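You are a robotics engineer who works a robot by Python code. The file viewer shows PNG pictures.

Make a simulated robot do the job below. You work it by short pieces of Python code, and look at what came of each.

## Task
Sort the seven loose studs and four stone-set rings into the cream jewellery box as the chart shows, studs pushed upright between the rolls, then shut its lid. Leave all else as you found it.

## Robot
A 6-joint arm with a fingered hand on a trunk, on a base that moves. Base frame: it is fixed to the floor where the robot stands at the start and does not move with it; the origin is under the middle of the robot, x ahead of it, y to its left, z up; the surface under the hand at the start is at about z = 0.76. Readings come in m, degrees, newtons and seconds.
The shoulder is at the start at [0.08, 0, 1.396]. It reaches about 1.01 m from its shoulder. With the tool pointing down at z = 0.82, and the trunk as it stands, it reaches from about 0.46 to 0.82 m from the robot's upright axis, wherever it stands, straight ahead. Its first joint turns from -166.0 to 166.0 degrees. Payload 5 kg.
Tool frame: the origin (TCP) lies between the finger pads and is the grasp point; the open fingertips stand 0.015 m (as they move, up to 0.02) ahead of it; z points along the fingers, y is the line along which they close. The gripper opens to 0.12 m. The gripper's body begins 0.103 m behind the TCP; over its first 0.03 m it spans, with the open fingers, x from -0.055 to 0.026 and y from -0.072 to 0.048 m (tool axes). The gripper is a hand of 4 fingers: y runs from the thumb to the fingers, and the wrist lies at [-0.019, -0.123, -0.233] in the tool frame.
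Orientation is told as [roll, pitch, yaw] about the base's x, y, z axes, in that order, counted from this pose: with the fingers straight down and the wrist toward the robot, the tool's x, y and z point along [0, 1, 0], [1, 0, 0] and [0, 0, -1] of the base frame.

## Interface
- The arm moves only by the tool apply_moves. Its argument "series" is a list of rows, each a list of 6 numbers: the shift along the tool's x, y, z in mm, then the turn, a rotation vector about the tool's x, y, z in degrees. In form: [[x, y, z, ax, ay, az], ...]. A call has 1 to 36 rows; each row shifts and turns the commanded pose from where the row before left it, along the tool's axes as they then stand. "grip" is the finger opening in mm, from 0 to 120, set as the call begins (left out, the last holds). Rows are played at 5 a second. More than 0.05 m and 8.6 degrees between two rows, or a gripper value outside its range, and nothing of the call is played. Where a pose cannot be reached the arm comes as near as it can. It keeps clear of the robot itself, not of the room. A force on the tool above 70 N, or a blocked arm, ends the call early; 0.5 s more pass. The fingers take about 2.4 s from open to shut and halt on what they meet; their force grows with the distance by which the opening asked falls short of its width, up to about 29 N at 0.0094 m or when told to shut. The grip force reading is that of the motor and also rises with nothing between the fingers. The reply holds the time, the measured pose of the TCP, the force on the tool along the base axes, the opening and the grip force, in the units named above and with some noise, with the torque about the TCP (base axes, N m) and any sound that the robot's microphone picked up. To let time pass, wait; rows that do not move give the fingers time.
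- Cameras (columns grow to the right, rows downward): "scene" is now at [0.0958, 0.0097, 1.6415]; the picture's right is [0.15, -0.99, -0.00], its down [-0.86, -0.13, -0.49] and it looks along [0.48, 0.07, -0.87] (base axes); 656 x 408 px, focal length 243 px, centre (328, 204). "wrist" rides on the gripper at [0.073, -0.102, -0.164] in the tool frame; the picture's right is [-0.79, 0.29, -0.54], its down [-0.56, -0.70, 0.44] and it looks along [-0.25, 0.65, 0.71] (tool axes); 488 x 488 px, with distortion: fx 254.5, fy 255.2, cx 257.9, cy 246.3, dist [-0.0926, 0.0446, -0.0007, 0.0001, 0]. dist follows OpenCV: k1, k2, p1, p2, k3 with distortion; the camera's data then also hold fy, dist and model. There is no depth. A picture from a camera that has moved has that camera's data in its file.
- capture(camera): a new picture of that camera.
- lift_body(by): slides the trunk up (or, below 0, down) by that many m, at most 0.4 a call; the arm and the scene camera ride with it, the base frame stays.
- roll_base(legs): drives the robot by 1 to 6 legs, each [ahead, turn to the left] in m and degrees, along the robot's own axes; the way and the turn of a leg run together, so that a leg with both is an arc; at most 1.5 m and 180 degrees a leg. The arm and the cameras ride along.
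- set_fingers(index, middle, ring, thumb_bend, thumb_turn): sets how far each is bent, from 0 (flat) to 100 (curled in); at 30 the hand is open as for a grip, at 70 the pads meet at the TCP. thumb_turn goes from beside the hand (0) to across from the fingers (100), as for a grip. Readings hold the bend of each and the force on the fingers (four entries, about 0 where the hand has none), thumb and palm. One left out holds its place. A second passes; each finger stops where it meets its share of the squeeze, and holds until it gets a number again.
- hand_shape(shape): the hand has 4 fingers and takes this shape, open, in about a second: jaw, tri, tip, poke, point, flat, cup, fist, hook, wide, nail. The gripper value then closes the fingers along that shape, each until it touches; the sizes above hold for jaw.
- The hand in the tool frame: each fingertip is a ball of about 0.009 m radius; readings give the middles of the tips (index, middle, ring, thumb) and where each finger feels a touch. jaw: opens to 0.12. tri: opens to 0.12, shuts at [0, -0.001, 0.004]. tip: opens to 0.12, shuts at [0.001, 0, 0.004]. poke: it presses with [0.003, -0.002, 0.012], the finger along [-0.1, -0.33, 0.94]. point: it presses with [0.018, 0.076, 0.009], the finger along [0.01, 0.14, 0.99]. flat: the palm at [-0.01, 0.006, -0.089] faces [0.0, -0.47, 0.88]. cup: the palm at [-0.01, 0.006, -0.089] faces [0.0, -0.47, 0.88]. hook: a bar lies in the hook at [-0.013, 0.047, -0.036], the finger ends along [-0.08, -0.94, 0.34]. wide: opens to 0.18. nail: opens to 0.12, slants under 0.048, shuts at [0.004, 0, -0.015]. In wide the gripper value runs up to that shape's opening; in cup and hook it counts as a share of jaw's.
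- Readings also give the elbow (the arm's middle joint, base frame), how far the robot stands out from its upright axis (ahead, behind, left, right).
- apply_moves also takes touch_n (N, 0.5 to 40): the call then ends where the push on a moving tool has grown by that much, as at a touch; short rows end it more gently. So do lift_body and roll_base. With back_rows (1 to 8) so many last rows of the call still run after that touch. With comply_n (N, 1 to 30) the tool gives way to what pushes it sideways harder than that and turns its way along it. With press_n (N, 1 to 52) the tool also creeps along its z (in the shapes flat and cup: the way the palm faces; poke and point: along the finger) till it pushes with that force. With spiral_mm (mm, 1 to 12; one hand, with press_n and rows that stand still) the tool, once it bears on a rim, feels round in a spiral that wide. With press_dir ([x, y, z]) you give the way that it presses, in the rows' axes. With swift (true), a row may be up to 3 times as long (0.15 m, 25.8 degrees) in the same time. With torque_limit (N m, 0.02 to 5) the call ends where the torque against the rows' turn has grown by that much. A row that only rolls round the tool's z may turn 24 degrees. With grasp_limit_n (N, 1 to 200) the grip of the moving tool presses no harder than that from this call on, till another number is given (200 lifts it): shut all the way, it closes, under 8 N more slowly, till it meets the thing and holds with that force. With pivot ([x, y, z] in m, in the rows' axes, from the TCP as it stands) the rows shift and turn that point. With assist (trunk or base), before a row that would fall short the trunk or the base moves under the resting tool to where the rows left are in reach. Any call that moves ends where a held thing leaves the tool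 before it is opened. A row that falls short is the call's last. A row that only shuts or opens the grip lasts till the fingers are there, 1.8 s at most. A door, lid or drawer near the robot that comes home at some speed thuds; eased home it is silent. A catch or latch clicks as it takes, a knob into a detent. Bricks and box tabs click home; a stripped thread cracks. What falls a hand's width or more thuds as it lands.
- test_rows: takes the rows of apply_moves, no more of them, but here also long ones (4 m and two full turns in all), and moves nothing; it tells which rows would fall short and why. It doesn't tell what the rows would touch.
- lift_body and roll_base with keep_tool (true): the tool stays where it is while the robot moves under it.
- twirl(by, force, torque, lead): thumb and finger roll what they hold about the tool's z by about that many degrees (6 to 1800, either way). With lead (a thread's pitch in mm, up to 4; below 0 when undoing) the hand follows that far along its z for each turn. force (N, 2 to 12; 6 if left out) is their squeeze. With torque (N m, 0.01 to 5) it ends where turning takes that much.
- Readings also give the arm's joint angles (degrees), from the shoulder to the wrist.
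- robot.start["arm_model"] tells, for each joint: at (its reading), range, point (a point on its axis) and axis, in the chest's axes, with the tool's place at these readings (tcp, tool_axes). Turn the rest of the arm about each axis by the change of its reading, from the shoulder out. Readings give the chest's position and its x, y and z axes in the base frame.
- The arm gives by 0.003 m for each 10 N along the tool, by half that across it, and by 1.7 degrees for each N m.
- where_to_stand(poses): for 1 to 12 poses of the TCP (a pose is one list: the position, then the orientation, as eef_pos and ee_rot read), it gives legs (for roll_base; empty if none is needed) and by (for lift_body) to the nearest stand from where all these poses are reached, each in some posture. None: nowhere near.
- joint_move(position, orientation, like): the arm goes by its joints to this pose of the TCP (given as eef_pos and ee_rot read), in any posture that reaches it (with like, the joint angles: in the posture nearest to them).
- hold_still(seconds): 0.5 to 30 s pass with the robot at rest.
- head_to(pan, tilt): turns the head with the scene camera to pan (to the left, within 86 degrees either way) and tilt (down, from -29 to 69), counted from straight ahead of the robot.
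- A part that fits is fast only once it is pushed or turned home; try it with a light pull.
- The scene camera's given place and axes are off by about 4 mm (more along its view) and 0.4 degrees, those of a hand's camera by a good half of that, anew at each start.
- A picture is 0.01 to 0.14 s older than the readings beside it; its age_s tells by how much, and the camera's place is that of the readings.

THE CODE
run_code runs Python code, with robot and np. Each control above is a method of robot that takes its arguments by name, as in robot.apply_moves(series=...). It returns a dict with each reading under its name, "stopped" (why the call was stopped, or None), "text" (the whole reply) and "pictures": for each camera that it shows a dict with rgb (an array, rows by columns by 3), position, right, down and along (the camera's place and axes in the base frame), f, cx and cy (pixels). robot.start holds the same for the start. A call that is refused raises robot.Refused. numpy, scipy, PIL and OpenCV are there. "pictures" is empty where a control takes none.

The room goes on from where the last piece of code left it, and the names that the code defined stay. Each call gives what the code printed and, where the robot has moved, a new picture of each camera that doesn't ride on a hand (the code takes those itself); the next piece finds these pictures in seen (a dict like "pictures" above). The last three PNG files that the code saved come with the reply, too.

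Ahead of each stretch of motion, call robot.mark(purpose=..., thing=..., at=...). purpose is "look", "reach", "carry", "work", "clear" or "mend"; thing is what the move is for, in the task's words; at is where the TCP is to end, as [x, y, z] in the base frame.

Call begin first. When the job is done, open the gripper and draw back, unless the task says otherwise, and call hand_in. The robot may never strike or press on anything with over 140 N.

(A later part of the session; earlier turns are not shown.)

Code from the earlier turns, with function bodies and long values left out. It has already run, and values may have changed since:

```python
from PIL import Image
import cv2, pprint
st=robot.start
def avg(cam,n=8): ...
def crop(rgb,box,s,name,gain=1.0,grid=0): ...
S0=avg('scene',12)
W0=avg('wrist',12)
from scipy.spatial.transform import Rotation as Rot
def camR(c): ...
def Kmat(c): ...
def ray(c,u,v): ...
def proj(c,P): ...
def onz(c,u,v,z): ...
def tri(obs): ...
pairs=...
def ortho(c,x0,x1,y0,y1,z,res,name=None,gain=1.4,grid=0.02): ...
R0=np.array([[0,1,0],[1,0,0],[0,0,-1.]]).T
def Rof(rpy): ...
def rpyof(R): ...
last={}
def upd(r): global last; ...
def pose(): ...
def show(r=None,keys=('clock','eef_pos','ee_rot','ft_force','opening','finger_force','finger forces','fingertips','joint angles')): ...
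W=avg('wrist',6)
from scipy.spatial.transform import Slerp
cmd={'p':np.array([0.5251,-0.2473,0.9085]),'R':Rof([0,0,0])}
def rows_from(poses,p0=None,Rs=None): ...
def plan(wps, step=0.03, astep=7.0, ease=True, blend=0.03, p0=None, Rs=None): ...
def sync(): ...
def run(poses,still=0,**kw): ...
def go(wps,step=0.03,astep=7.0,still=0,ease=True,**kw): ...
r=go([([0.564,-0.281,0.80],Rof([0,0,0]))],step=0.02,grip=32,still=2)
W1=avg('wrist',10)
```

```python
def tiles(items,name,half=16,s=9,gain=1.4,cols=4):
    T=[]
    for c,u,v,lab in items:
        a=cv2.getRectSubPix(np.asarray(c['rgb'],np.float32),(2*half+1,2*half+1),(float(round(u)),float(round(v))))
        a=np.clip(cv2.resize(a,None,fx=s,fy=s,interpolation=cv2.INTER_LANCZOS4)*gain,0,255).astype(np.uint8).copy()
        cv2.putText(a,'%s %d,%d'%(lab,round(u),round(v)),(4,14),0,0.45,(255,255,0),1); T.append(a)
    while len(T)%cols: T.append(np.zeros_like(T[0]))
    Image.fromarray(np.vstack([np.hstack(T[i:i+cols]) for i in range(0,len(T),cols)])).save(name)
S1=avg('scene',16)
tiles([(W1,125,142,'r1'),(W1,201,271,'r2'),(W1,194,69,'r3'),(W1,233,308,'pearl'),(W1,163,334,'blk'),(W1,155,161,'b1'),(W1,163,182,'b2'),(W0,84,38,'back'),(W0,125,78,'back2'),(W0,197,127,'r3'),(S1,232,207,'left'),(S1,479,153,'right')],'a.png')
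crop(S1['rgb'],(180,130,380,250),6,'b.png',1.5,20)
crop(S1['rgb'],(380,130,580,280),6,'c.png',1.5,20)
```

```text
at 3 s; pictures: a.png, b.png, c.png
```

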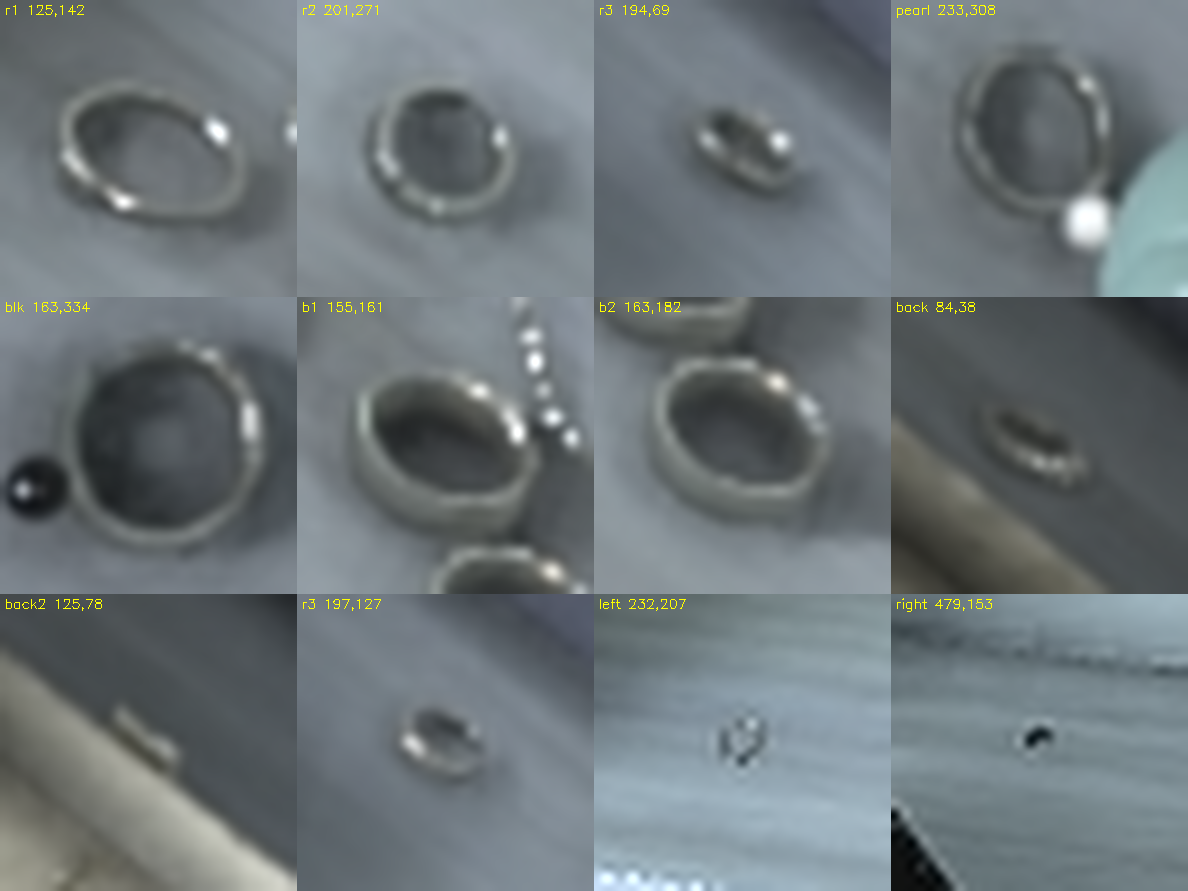

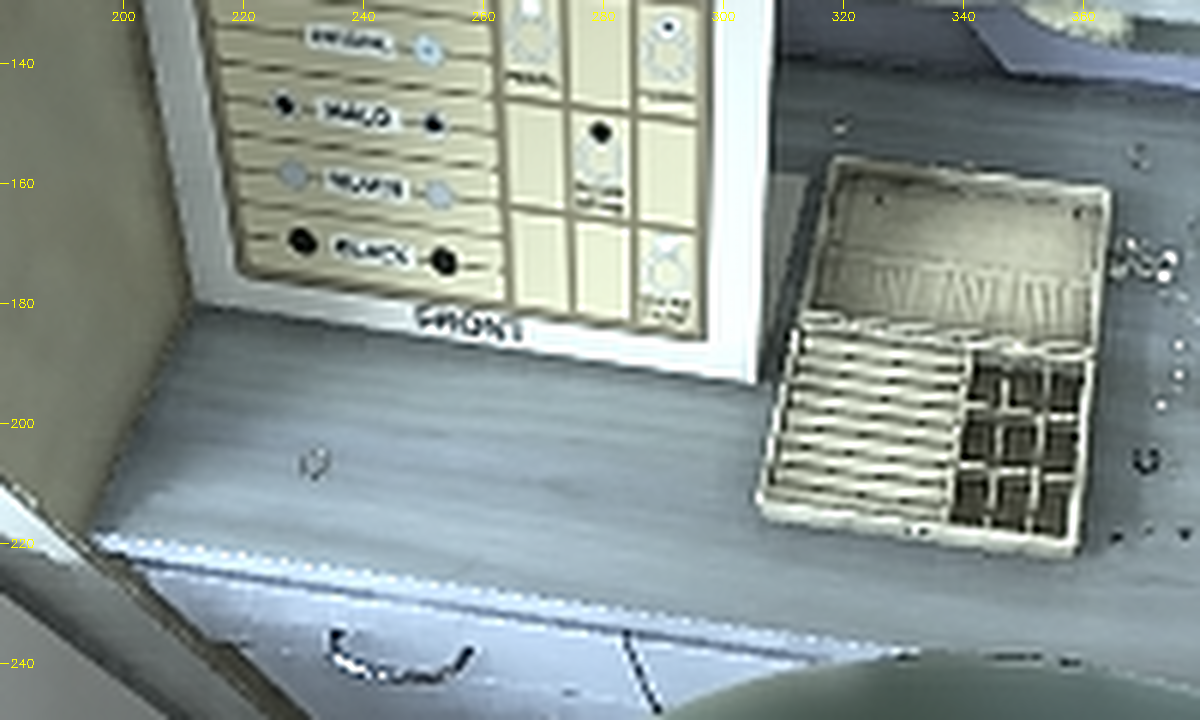

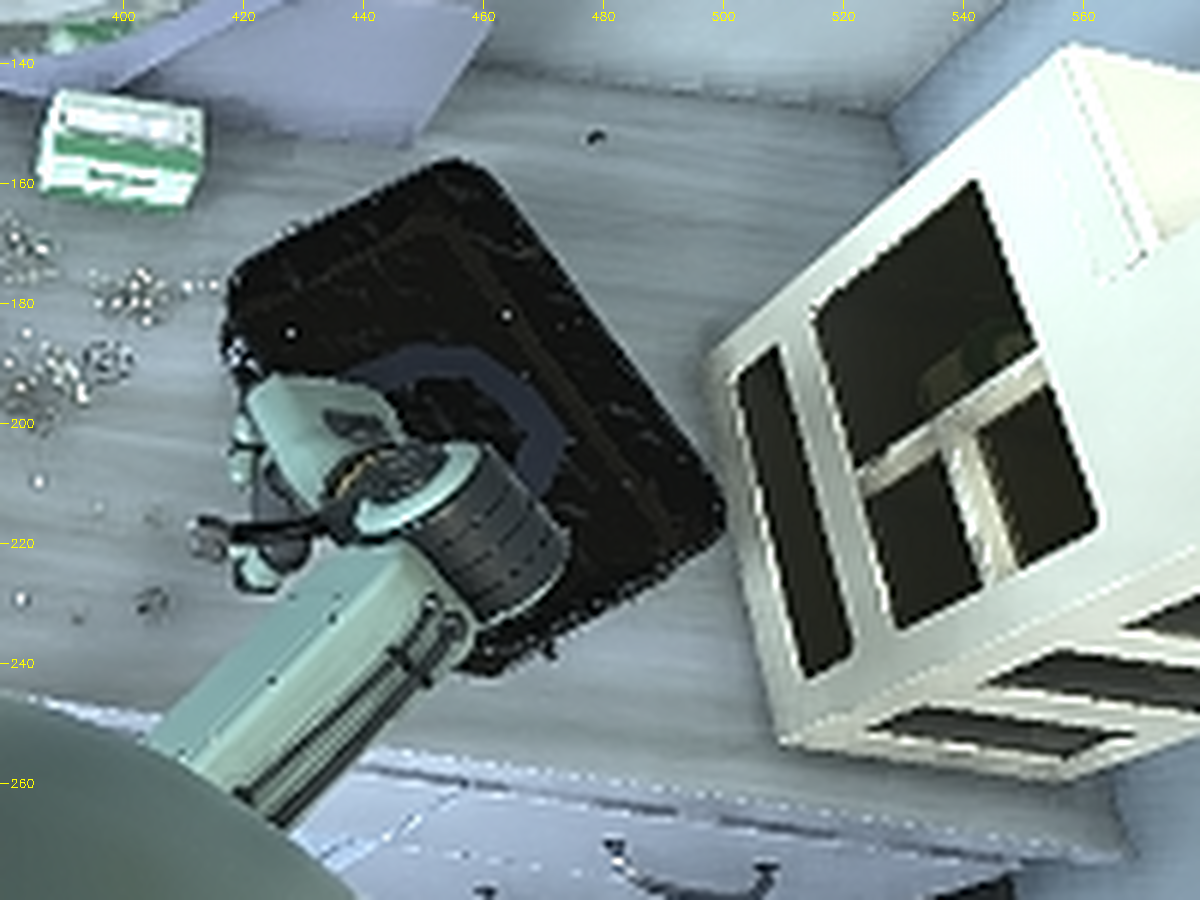

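```python
def snap(n=10):
    c=avg('wrist',n); c['tp'],c['tR']=pose(); c['tips']=np.array(last['fingertips']); c['open']=last['opening']; return c
W1['tp'],W1['tR']=pose(); W1['tips']=np.array(last['fingertips'])
W0['tp'],W0['tR']=np.array(st['eef_pos']),Rof(st['ee_rot'])
for c in (W0,W1):
    print(c['tR'].T@(np.array(c['position'])-c['tp'])); print(c['tR'].T@camR(c))
def overlay(c,box,s,name,pts=(),gain=1.4,tips=True,grid=10):
    crop(c['rgb'],box,s,name,gain,grid); a=np.array(Image.open(name))
    def px(uv): return (int(round((uv[0]-box[0]+.5)*s)),int(round((uv[1]-box[1]+.5)*s)))
    if tips:
        for t in c['tips'][[0,3]]:
            P=c['tp']+c['tR']@t; d=P-np.array(c['position']); d/=np.linalg.norm(d)
            e1=np.cross(d,[0,0,1.]);e1/=np.linalg.norm(e1);e2=np.cross(d,e1)
            for uv in proj(c,[P+0.009*(e1*np.cos(t_)+e2*np.sin(t_)) for t_ in np.arange(0,6.28,0.2)]): cv2.circle(a,px(uv),1,(255,0,0),-1)
            cv2.drawMarker(a,px(proj(c,P)[0]),(255,0,0),0,8)
    for P in pts: cv2.drawMarker(a,px(proj(c,P)[0]),(0,255,0),0,10)
    Image.fromarray(a).save(name)
overlay(W1,(205,230,325,380),7,'a.png')
```

```text
[ 0.071  -0.1014 -0.1645]
[[-0.7903 -0.5595 -0.2498]
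 [ 0.2888 -0.6997  0.6534]
 [-0.5404  0.4442  0.7146]]
[ 0.0699 -0.1011 -0.164 ]
[[-0.7901 -0.5594 -0.2505]
 [ 0.2894 -0.7008  0.652 ]
 [-0.5403  0.4427  0.7156]]
at 3 s; pictures: a.png
```

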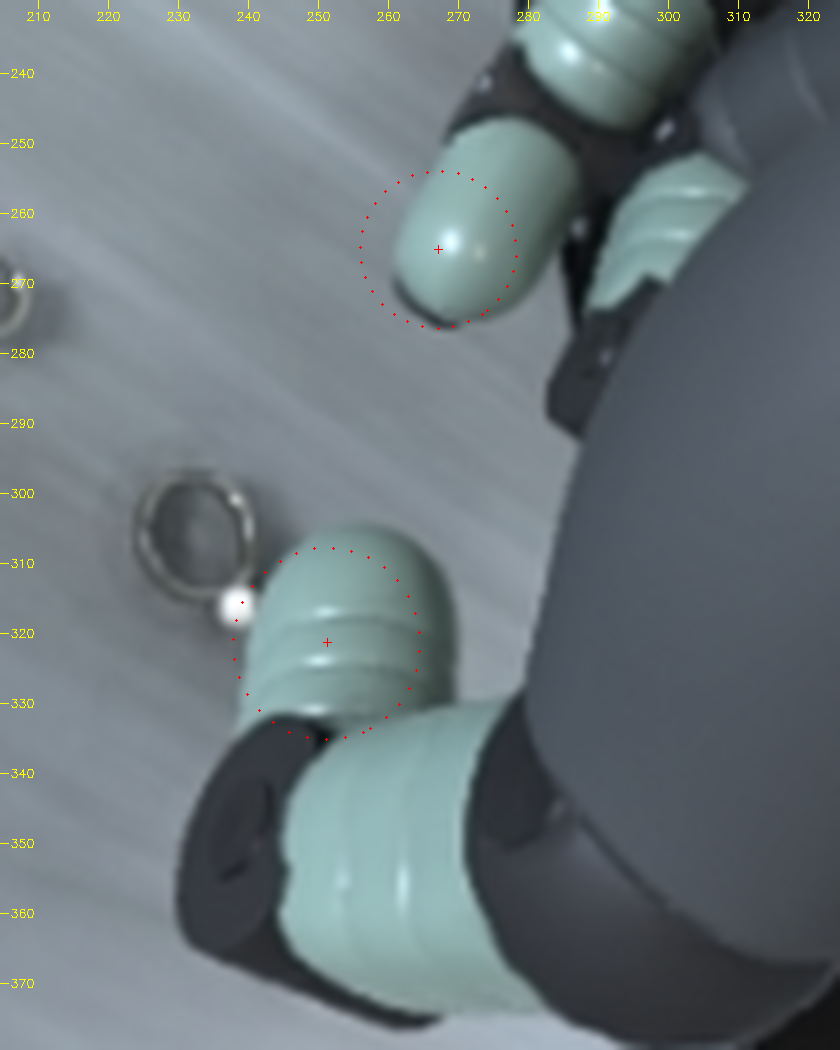

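```python
robot.mark(purpose='reach',thing='pearl ring',at=[0.566,-0.2815,0.756])
r=go([([0.566,-0.2815,0.767],Rof([0,0,0]))],step=0.012,still=2); show()
W2=snap(); overlay(W2,(205,230,325,380),7,'a.png')
crop(W2['rgb'],(0,0,488,488),2.4,'b.png',1.3,40)
ortho(W2,0.47,0.70,-0.33,-0.04,0.763,0.00025,'c.png');
```

```text
stopped: None {'clock': 4.8, 'eef_pos': [0.566, -0.2812, 0.7668], 'ee_rot': [-0.1, 0.0, 0.0], 'ft_force': [0.4, 0.2, 0.6], 'opening': 0.0327, 'finger_force': 0.1, 'finger forces': [0.0, 0.1, 0.1, 0.0, 0.1, 0.0], 'fingertips': [[0.0035, 0.0251, -0.0152], [-0.0117, -0.0048, -0.0556], [-0.033, -0.0081, -0.0652], [0.0025, -0.0266, -0.0171]], 'joint angles': [39.7, 13.0, 0.0, 82.1, 24.6, -67.1, -43.7]}
at 5 s; pictures: scene, a.png, b.png, c.png
```

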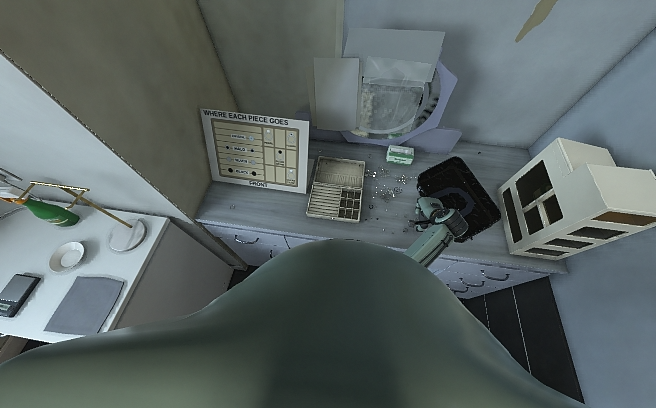

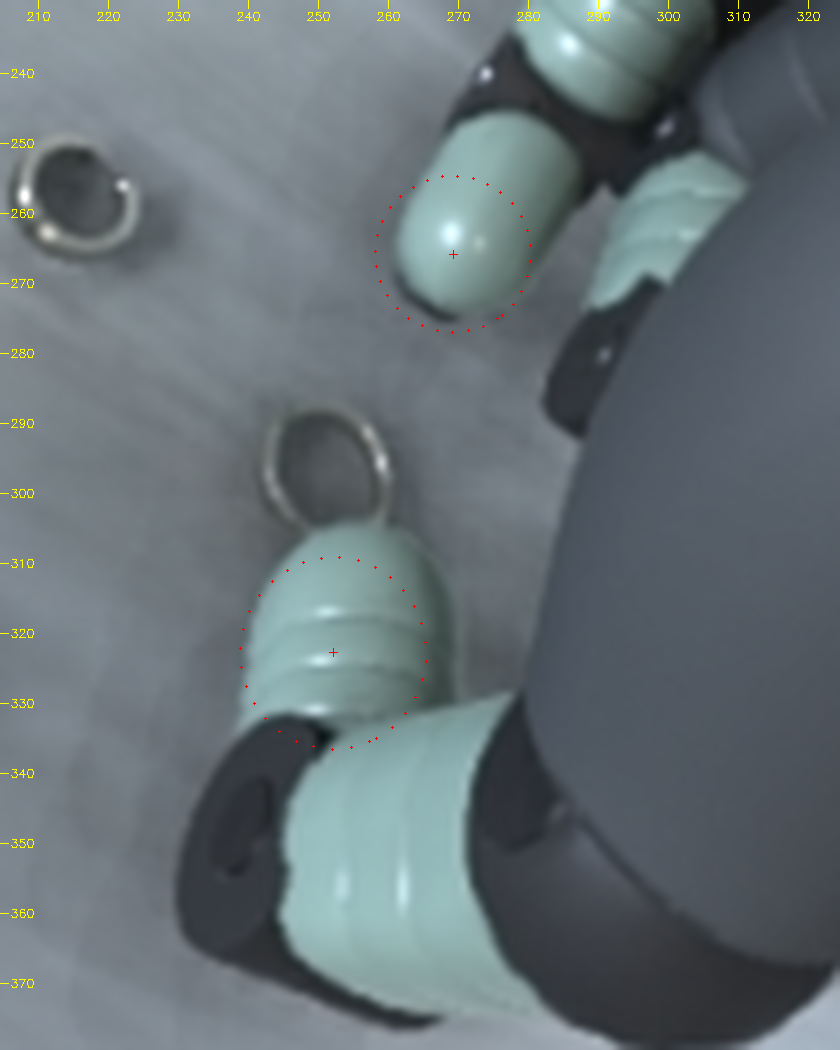

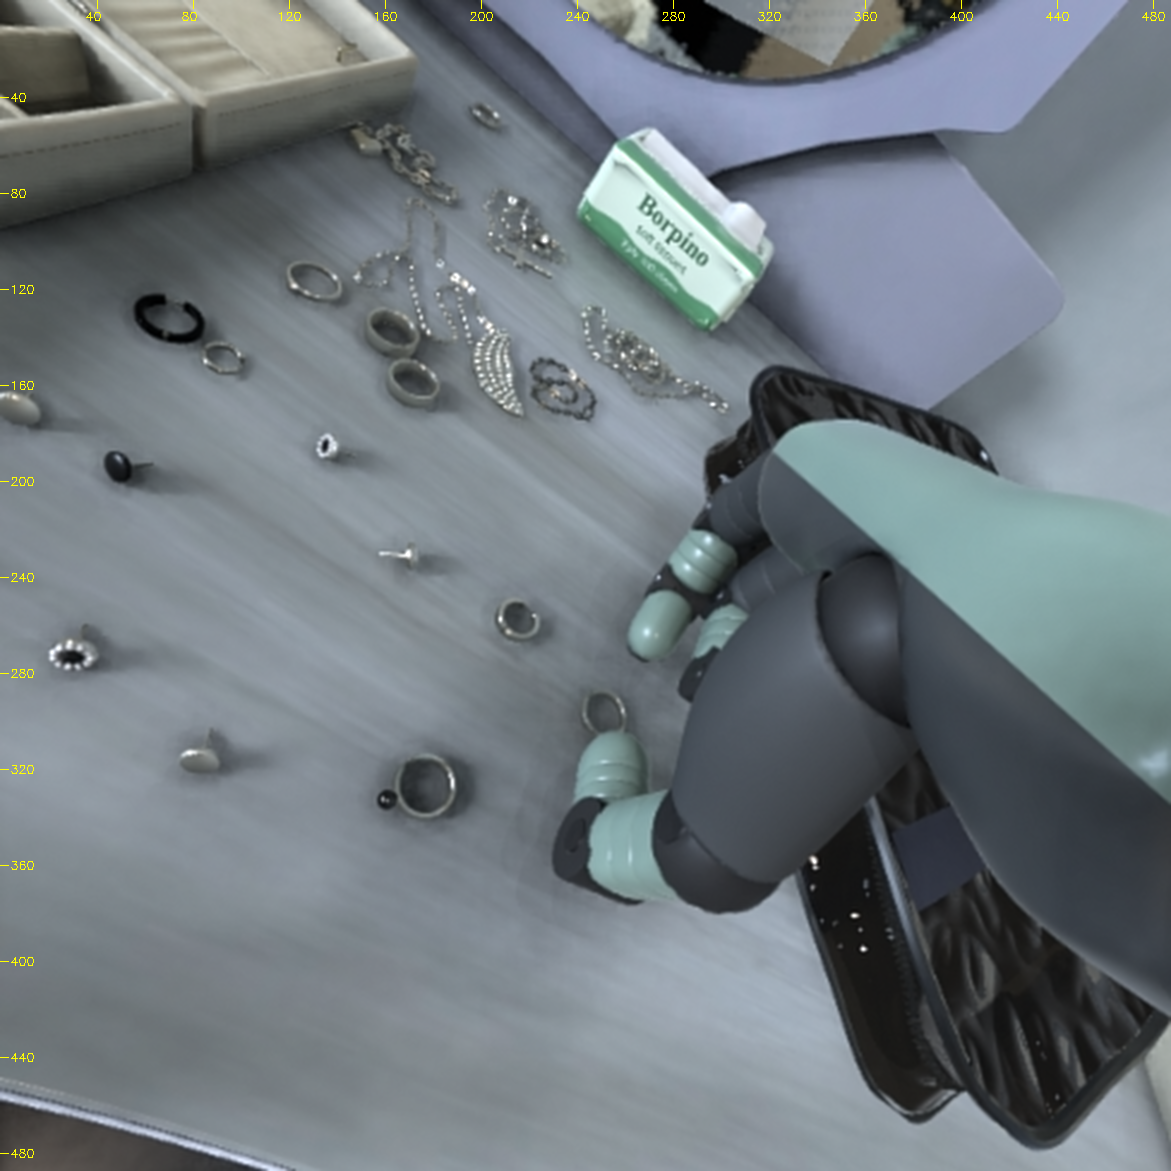

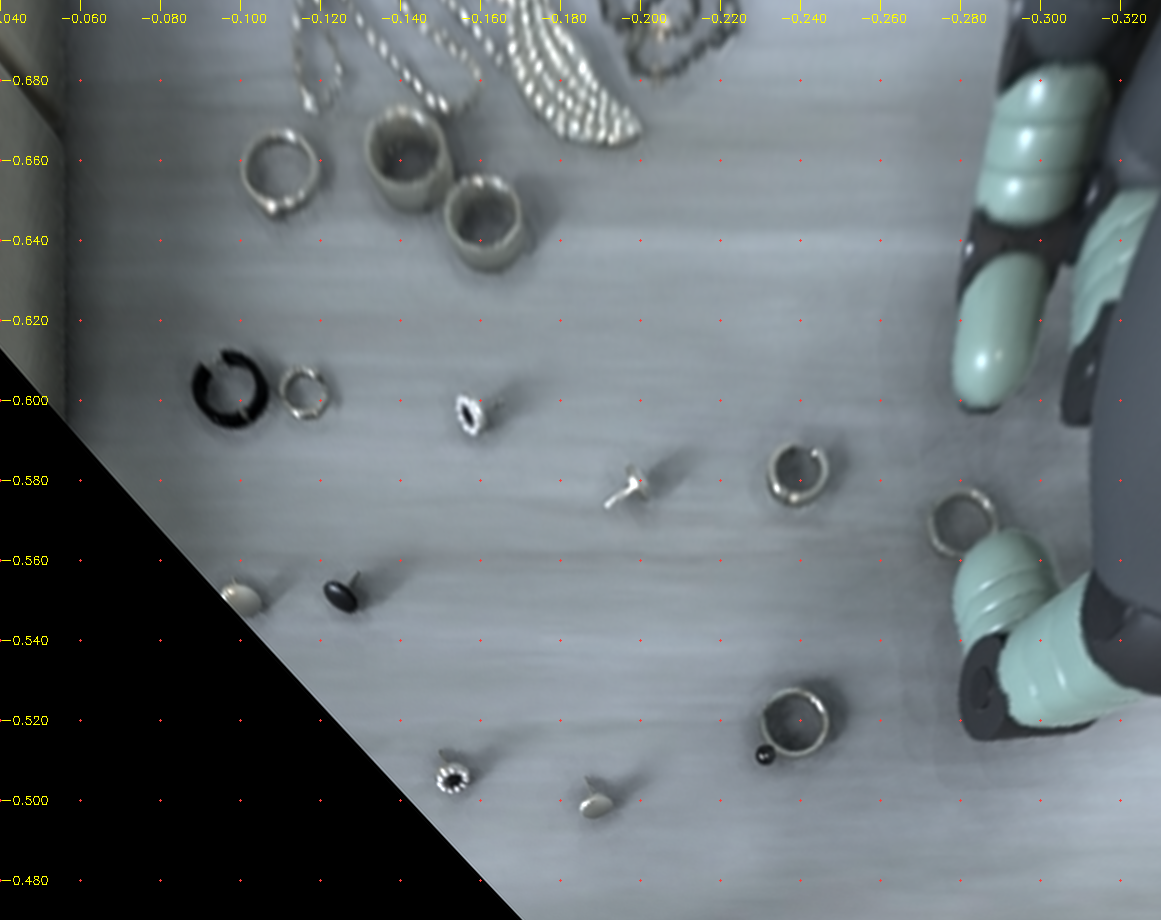

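```python
L=[robot.capture(camera='wrist') for _ in range(6)]
print([l['pictures']['wrist']['position'] for l in L]); print(L[0]['text'],L[0]['taken'])
robot.mark(purpose='reach',thing='pearl ring',at=[0.566,-0.2815,0.754])
r=go([([0.566,-0.2815,0.748],Rof([0,0,0]))],step=0.002,ease=False,touch_n=2.5); print(r['text'])
W3=snap(); overlay(W3,(205,230,325,380),7,'a.png')
```

```text
[array([ 0.4649, -0.2098,  0.931 ]), array([ 0.4649, -0.2098,  0.931 ]), array([ 0.4649, -0.2098,  0.931 ]), array([ 0.4649, -0.2098,  0.931 ]), array([ 0.4649, -0.2098,  0.931 ]), array([ 0.4649, -0.2098,  0.931 ])]
taken 
STOP stopped in row 9: the force on the tool changed by as much as was asked; the commanded pose now lies on the row's line, as far along as the tool got
clock: 7.2
eef_pos: [0.566, -0.2824, 0.754]
ee_rot: [-0.1, -0.1, 0.0]
ft_force: [-0.3, 0.0, 2.2]
wrist_torque: [0.0, -0.04, 0.02]
opening: 0.0326
finger_force: 0.0
shape: nail
bend: [71.0, 93.0, 95.0, 48.0, 100.0]
finger forces: [1.8, 0.0, 0.1, 0.0, 0.0, 0.0]
fingertips: [[0.0022, 0.025, -0.0151], [-0.0117, -0.0048, -0.0556], [-0.033, -0.0081, -0.0652], [0.0025, -0.0266, -0.0171]]
touch: [[0.0088, 0.0207, -0.0066], -, -, -]
joint angles: [39.8, 13.2, 0.0, 79.8, 25.1, -65.1, -44.8]
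elbow: [0.1825, -0.0836, 1.0075]
joints allow a turn about the tool's z of: [150.0, -70.0]
trunk travel left (down, up): [-0.675, 0.165]
robot x, y, heading: [0.0001, -0.0012, 0.1]
stands out: [0.641, 0.296, 0.338, 0.359]
chest position: [0.0005, 0.0006, 1.396]
chest axes: [[1.0, 0.0, 0.0002], [0.0, 1.0, -0.0001], [-0.0002, 0.0001, 1.0]]
head pan, tilt: [8.5, 60.7]
stopped in row 9: the force on the tool changed by as much as was asked; the commanded pose now lies on the row's line, as far along as the tool got
at 7 s; pictures: scene, a.png
```

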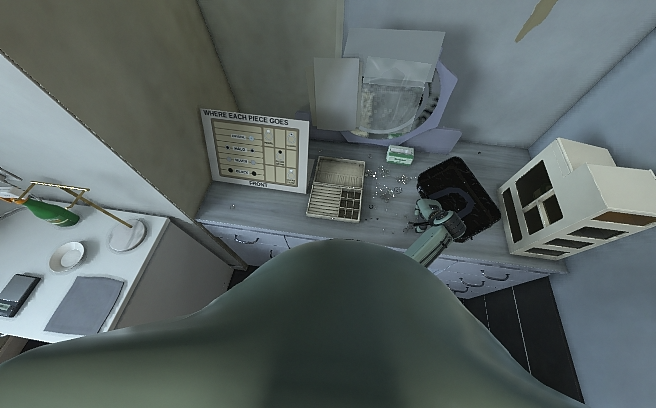

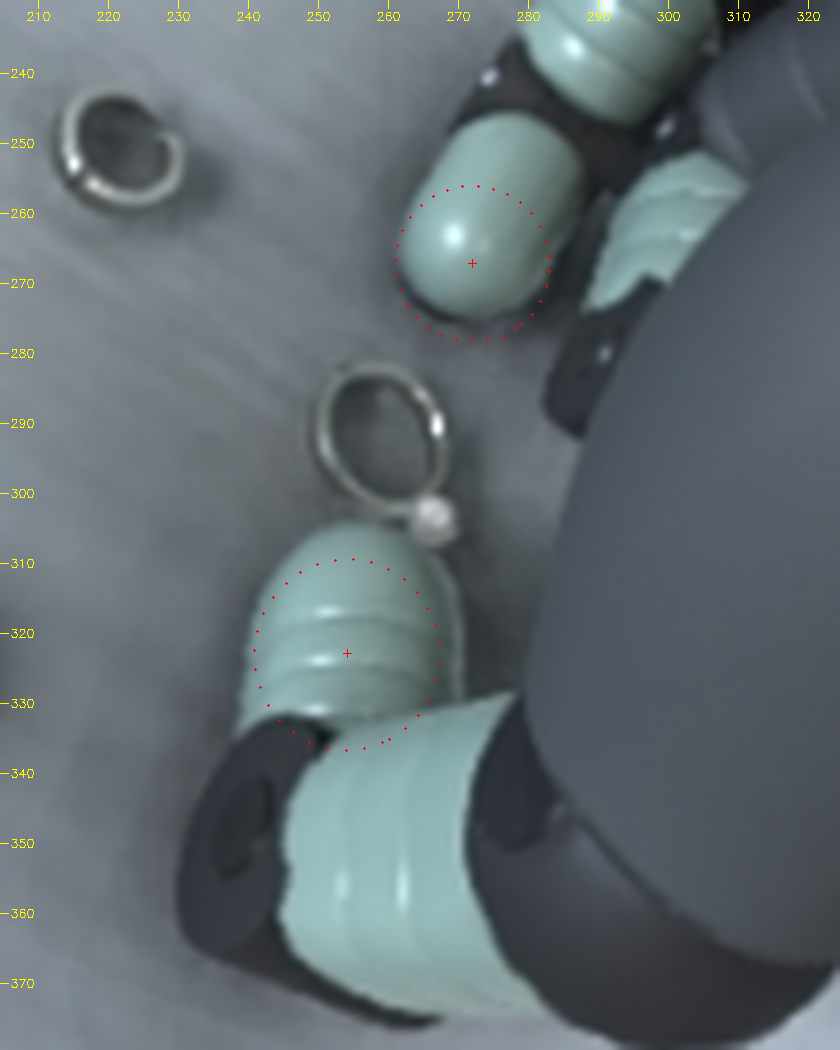

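```python
for c in (W0,W1,W2,W3):
    print(c['tp'],np.array(c['position']),c['tR'].T@(np.array(c['position'])-c['tp']))
robot.mark(purpose='reach',thing='pearl ring',at=[0.566,-0.2815,0.754])
r=run([],still=4,grip=0,grasp_limit_n=5,press_n=3); print(r['text'])
W4=snap(); overlay(W4,(205,230,325,380),7,'a.png')
```

```text
[ 0.5252 -0.2473  0.9084] [ 0.4238 -0.176   1.0728] [ 0.071  -0.1014 -0.1645]
[ 0.563  -0.2807  0.801 ] [ 0.4619 -0.2105  0.9649] [ 0.0699 -0.1011 -0.164 ]
[ 0.566  -0.2812  0.7668] [ 0.4649 -0.2098  0.931 ] [ 0.0711 -0.1011 -0.1643]
[ 0.566  -0.2824  0.754 ] [ 0.4641 -0.2099  0.9181] [ 0.0722 -0.1016 -0.1644]
clock: 9.7
eef_pos: [0.5661, -0.2822, 0.754]
ee_rot: [-0.1, 0.0, 0.0]
ft_force: [0.2, -1.1, 3.6]
mean force: [-0.05, -0.94, 2.76]
wrist_torque: [0.01, 0.01, 0.0]
opening: 0.0098
finger_force: 4.9
shape: nail
bend: [74.0, 100.0, 100.0, 48.0, 100.0]
finger forces: [6.3, 0.0, 0.0, 0.1, 5.5, 0.0]
fingertips: [[0.0053, 0.0124, -0.0145], [-0.0107, -0.0031, -0.068], [-0.0343, -0.007, -0.0749], [0.0033, -0.0184, -0.0165]]
touch: [[0.0056, 0.0071, -0.007], -, -, [0.0028, -0.012, -0.0065]]
joint angles: [39.7, 13.2, 0.0, 79.8, 25.1, -65.1, -44.7]
elbow: [0.1825, -0.0836, 1.0075]
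joints allow a turn about the tool's z of: [150.0, -70.0]
trunk travel left (down, up): [-0.675, 0.165]
robot x, y, heading: [0.0001, -0.0012, 0.1]
stands out: [0.631, 0.296, 0.338, 0.359]
chest position: [0.0003, 0.0004, 1.396]
chest axes: [[1.0, -0.0001, 0.0003], [0.0001, 1.0, 0.0001], [-0.0003, -0.0001, 1.0]]
head pan, tilt: [8.5, 60.7]
at 10 s; pictures: scene, a.png
```

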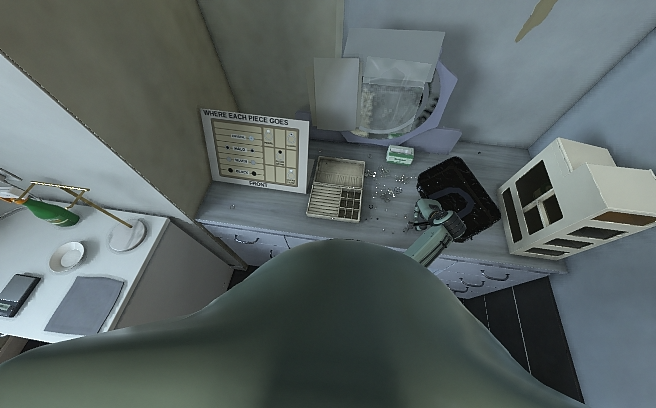

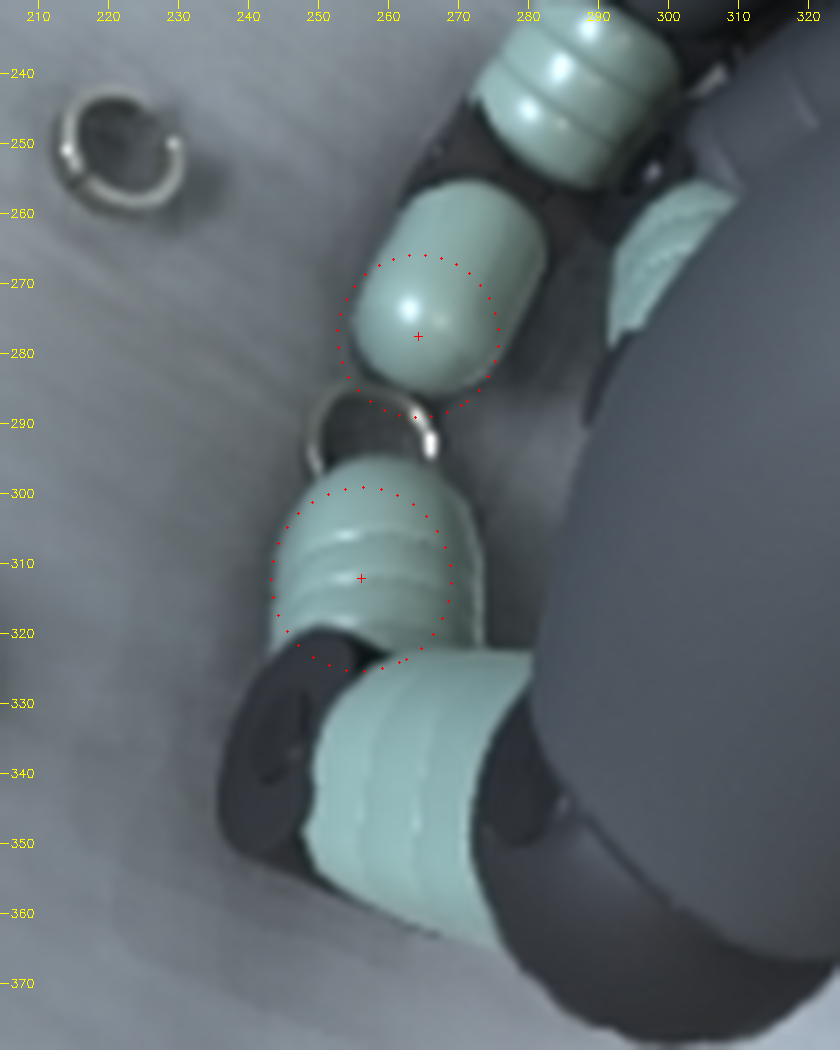

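```python
robot.mark(purpose='carry',thing='pearl ring',at=[0.633,0.011,0.81])
R=Rof([0,0,0]); p=cmd['p'].copy()
ps=[(p+[0,0,0.008],R),(p+[0,0,0.018],R)]
ps+=plan([(p+[0.003,0.02,0.06],R),([0.625,-0.03,0.835],R),([0.633,0.011,0.815],R)],step=0.035,p0=ps[-1][0],Rs=R)
r=run(ps,still=2); show(); print(r.get('touch'))
W5=snap(); crop(W5['rgb'],(0,0,488,488),2.4,'a.png',1.3,40)
ortho(W5,0.49,0.70,-0.08,0.17,0.789,0.00022,'b.png',gain=1.2);
S2=avg('scene',10); crop(S2['rgb'],(360,130,520,270),7,'c.png',1.5,20)
```

```text
stopped: None {'clock': 13.2, 'eef_pos': [0.6327, 0.0103, 0.8139], 'ee_rot': [-0.1, 0.0, 0.0], 'ft_force': [0.0, 0.2, 0.5], 'opening': 0.0091, 'finger_force': 4.9, 'finger forces': [4.7, 0.0, 0.1, 0.1, 4.5, 0.0], 'fingertips': [[0.0053, 0.0124, -0.0145], [-0.0112, -0.0036, -0.0678], [-0.0327, -0.0069, -0.0762], [0.0033, -0.0184, -0.0165]], 'joint angles': [1.1, 7.6, 0.0, 97.4, 0.7, -68.0, -1.1]}
[[0.0047, 0.008, -0.0071], None, None, [0.0021, -0.0131, -0.0072]]
at 13 s; pictures: scene, a.png, b.png, c.png
```

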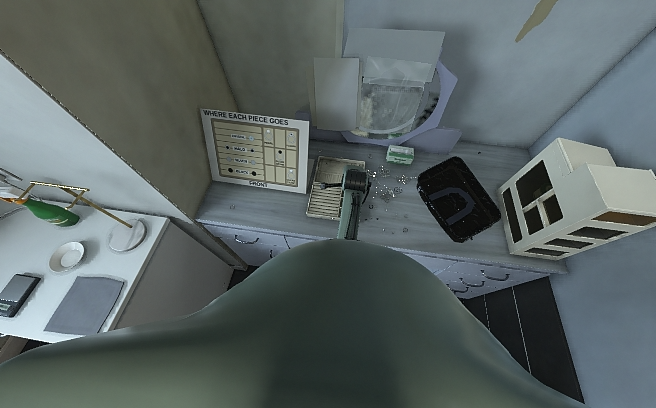

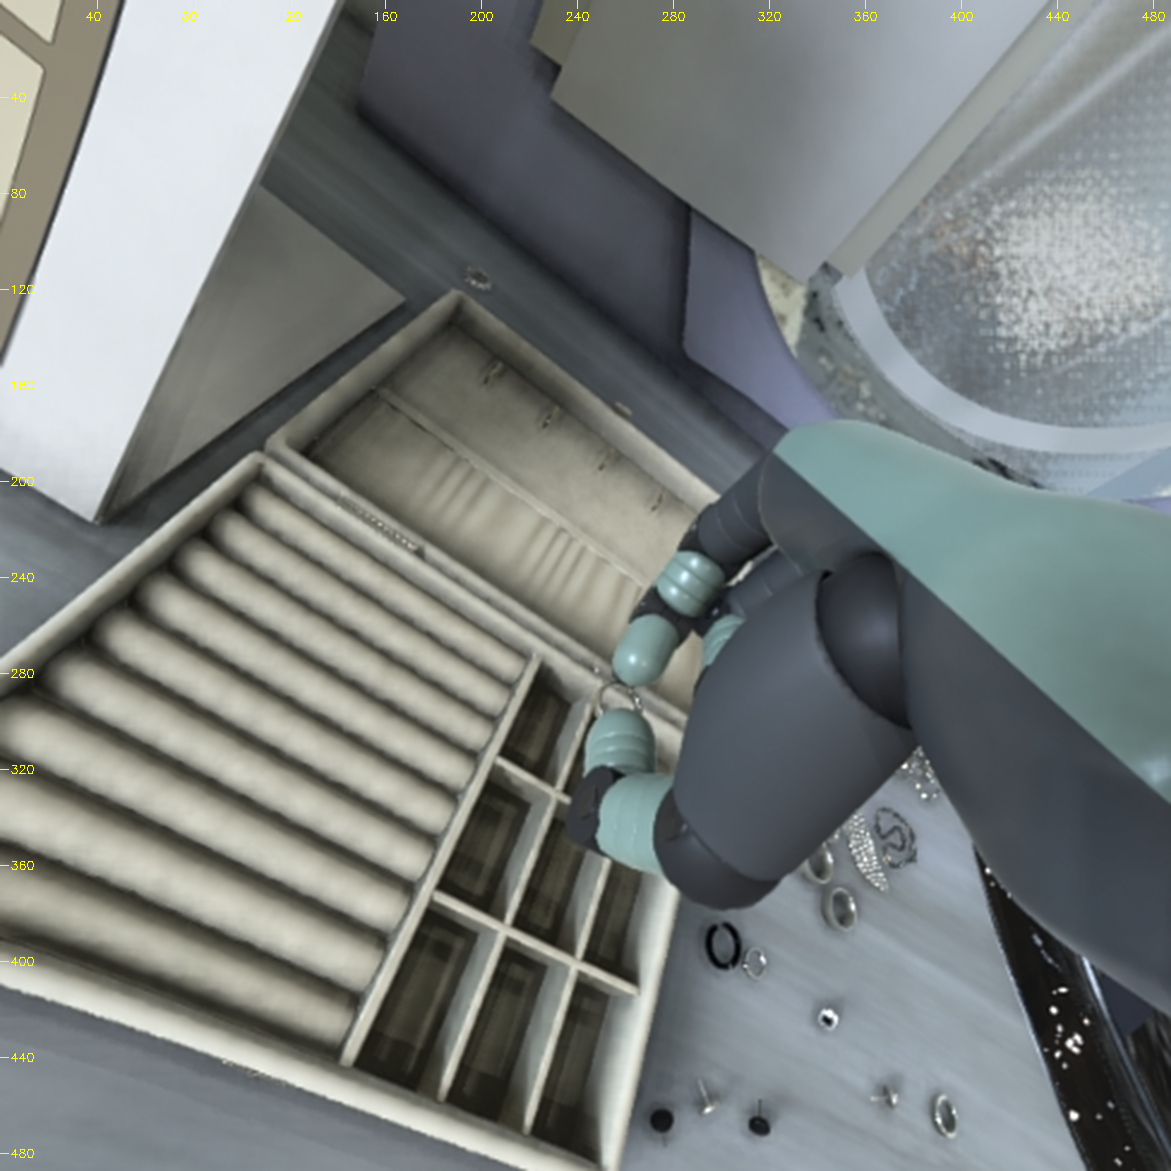

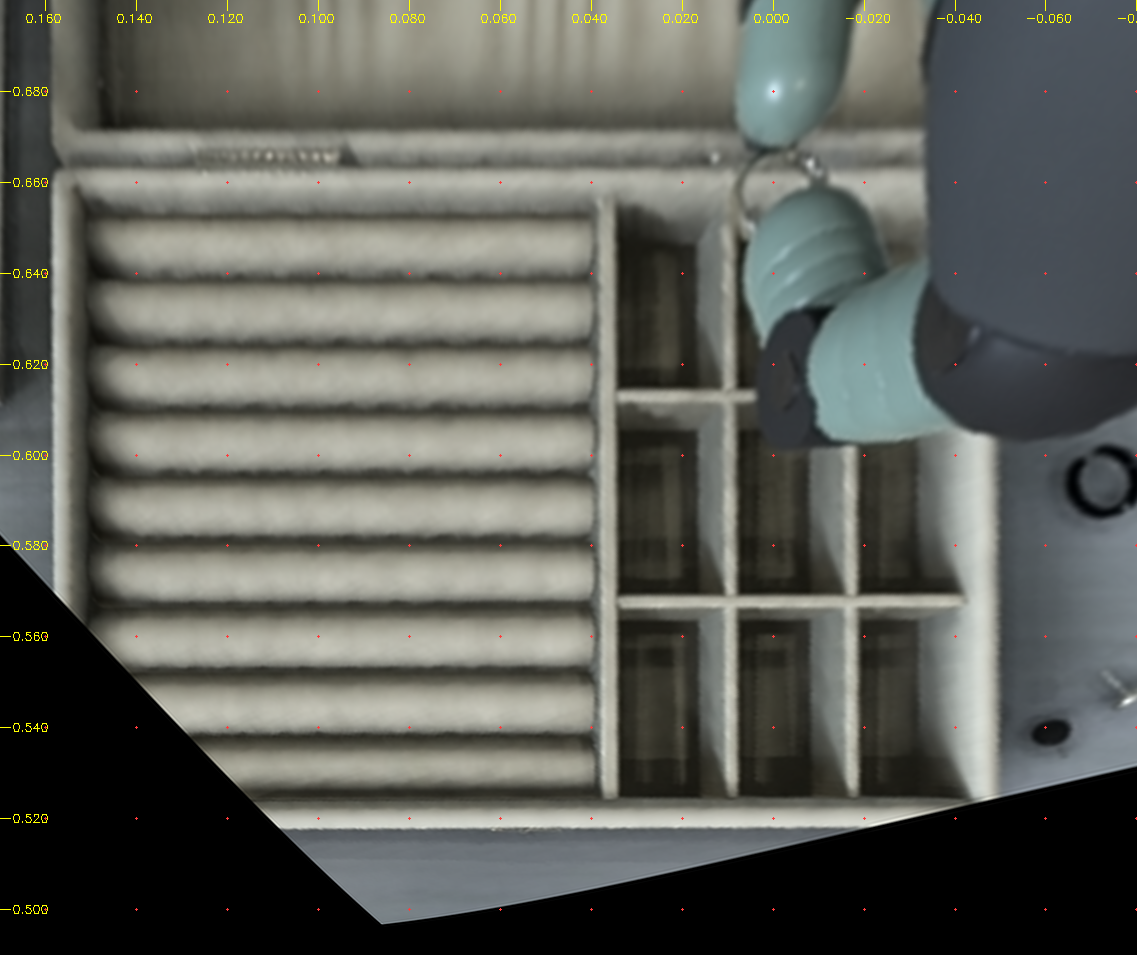

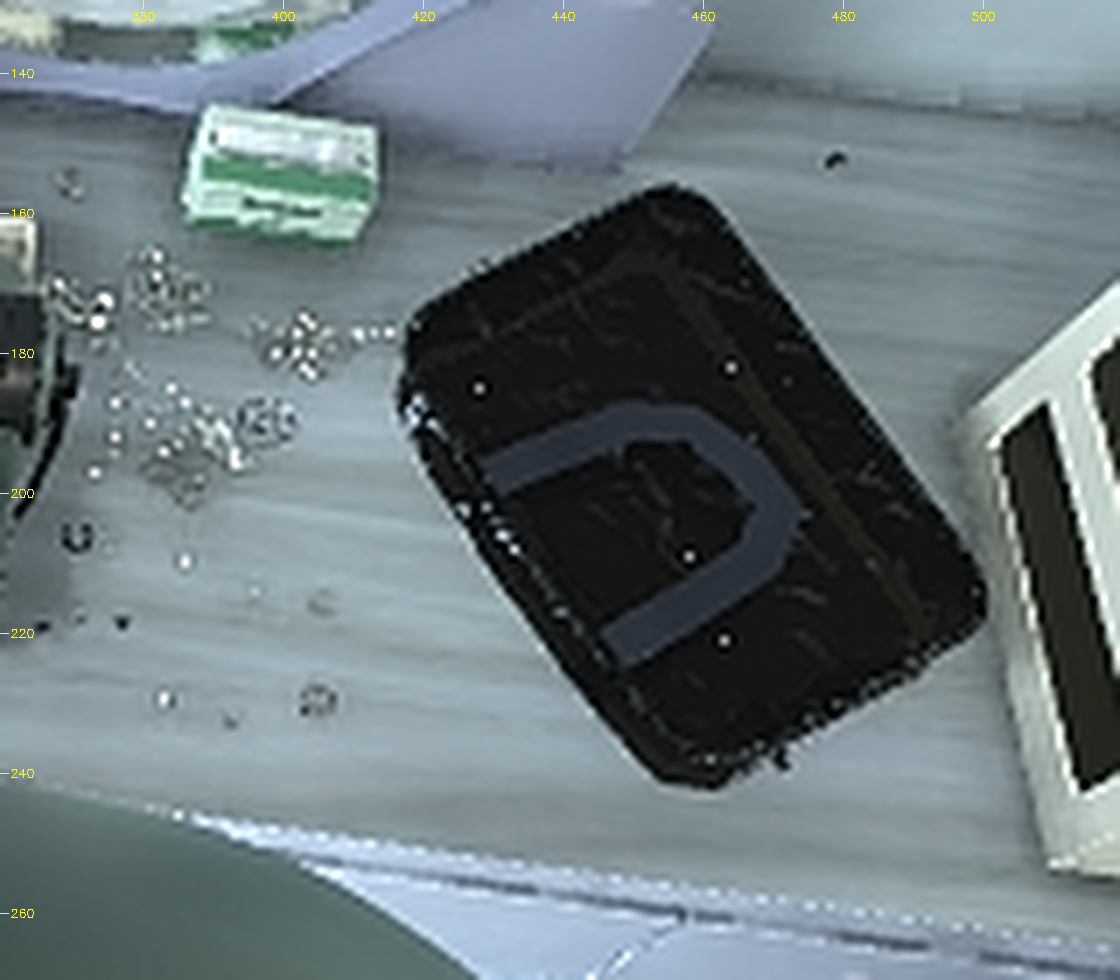

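```python
def otiles(items,name,half=0.015,res=0.0001,gain=1.4,cols=4):
    T=[]
    for c,x,y,z,lab in items:
        a=ortho(c,x-half,x+half,y-half,y+half,z,res,None,gain,0)[:int(2*half/res),:int(2*half/res)].copy()
        n=a.shape[0]
        for k in range(0,n+1,int(round(0.005/res))):
            for j in range(0,n+1,int(round(0.005/res))): cv2.circle(a,(k,j),1,(255,60,60),-1)
        cv2.drawMarker(a,(n//2,n//2),(0,255,0),0,10)
        cv2.putText(a,lab,(4,14),0,0.45,(255,255,0),1); T.append(a)
    while len(T)%cols: T.append(np.zeros_like(T[0]))
    Image.fromarray(np.vstack([np.hstack(T[i:i+cols]) for i in range(0,len(T),cols)])).save(name)
V={'W0':W0,'W1':W1,'W3':W3,'W5':W5}
otiles([(c,0.603,-0.117,0.761,k) for k,c in V.items()]+[(c,0.583,-0.24,0.762,k) for k,c in V.items()]+[(c,0.568,-0.282,0.7615,k) for k,c in {'W0':W0,'W1':W1,'W3':W3,'W4':W4}.items()],'a.png')
tiles([(W5,198,115,'back'),(W5,260,169,'clasp'),(W5,315,400,'smallhoop'),(W5,394,464,'r2'),(W5,345,424,'halo'),(W5,369,458,'bez'),(W5,295,458,'silv1'),(W5,276,467,'blk1')],'b.png',gain=1.5)
```

```text
at 13 s; pictures: a.png, b.png
```

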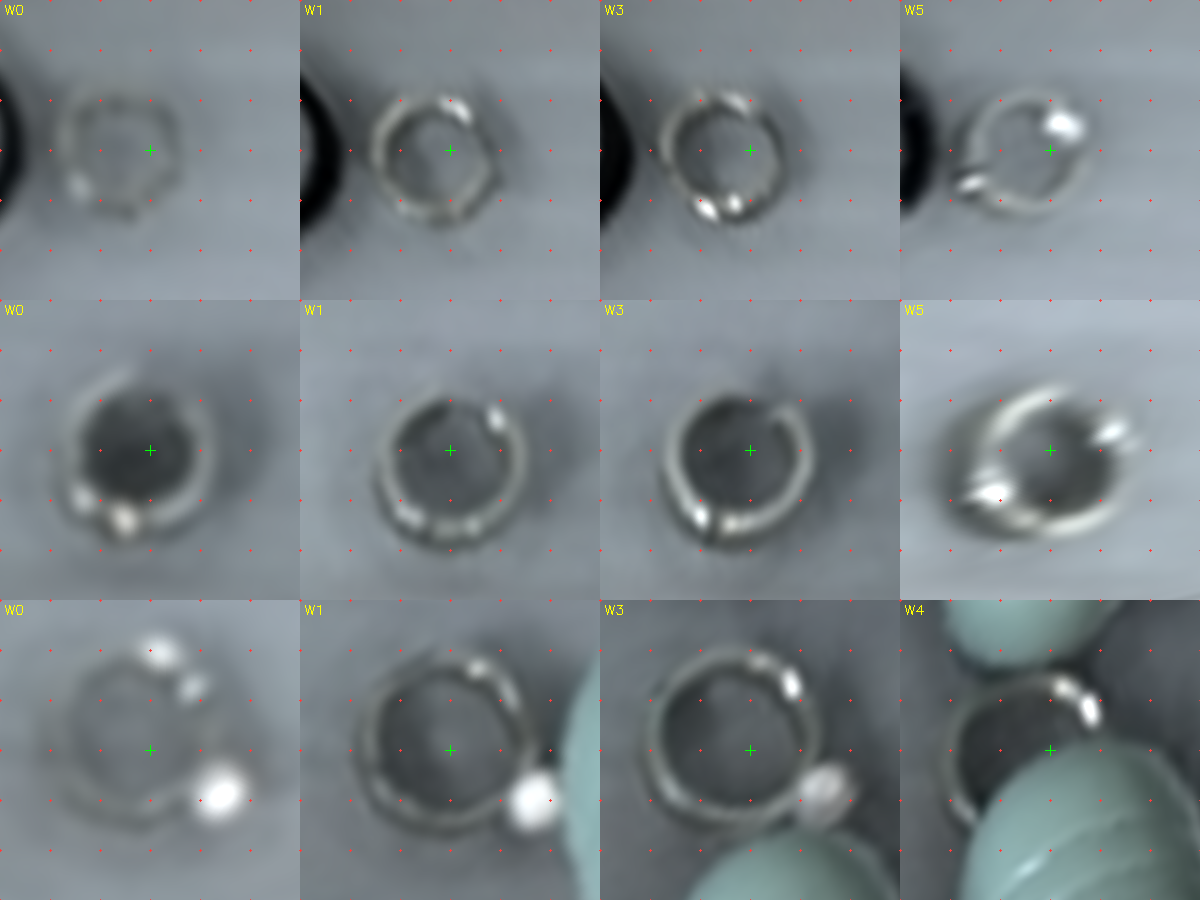

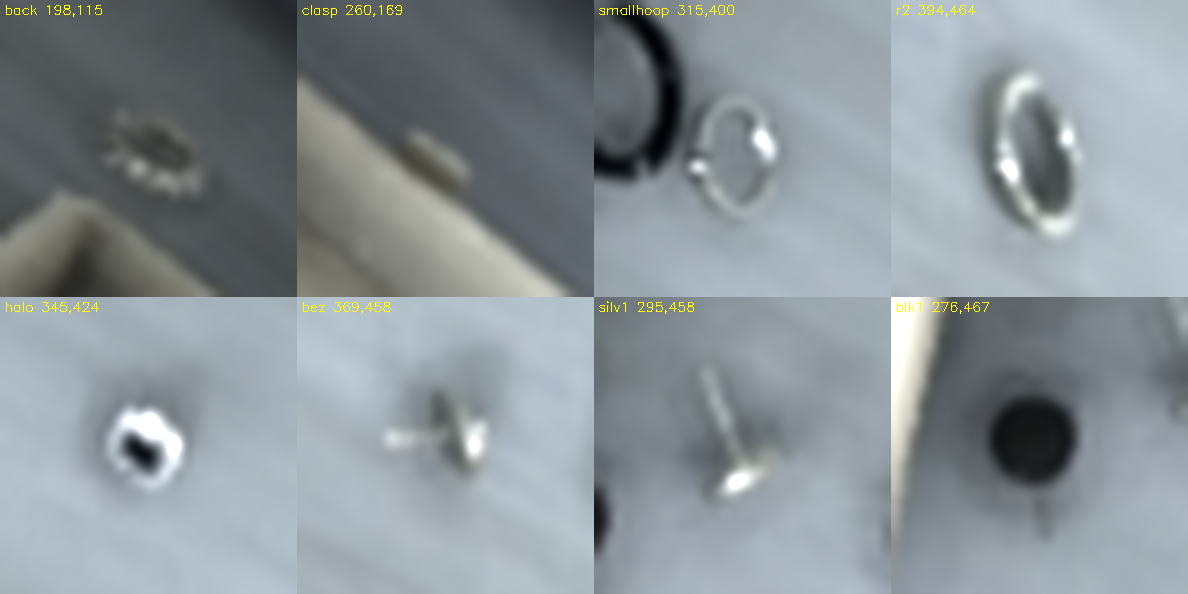

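```python
robot.mark(purpose='carry',thing='pearl ring',at=[0.637,0.0195,0.777])
R=Rof([0,0,0])
r=go([([0.637,0.0195,0.795],R),([0.637,0.0195,0.777],R)],step=0.005,ease=False,touch_n=2.0); show(); print(r.get('touch'))
W6=snap(); overlay(W6,(190,230,330,380),7,'a.png',tips=False)
```

```text
STOP stopped in row 9: the force on the tool changed by as much as was asked; the commanded pose now lies on the row's line, as far along as the tool got
stopped: stopped in row 9: the force on the tool changed by as much as was asked; the commanded pose now lies on the row's line, as far along as the tool got {'clock': 15.9, 'eef_pos': [0.6361, 0.0195, 0.7769], 'ee_rot': [-0.1, 0.0, 0.0], 'ft_force': [0.5, 0.3, 1.0], 'opening': 0.0091, 'finger_force': 5.0, 'finger forces': [5.3, 0.1, 0.0, 0.0, 4.7, 0.0], 'fingertips': [[0.0053, 0.0124, -0.0145], [-0.0112, -0.0036, -0.0678], [-0.0327, -0.0069, -0.0762], [0.0033, -0.0184, -0.0165]], 'joint angles': [0.0, 7.6, 0.0, 91.1, 0.0, -61.7, 0.0]}
[[0.0031, 0.0078, -0.0065], None, None, [0.003, -0.0123, -0.006]]
at 16 s; pictures: scene, a.png
```

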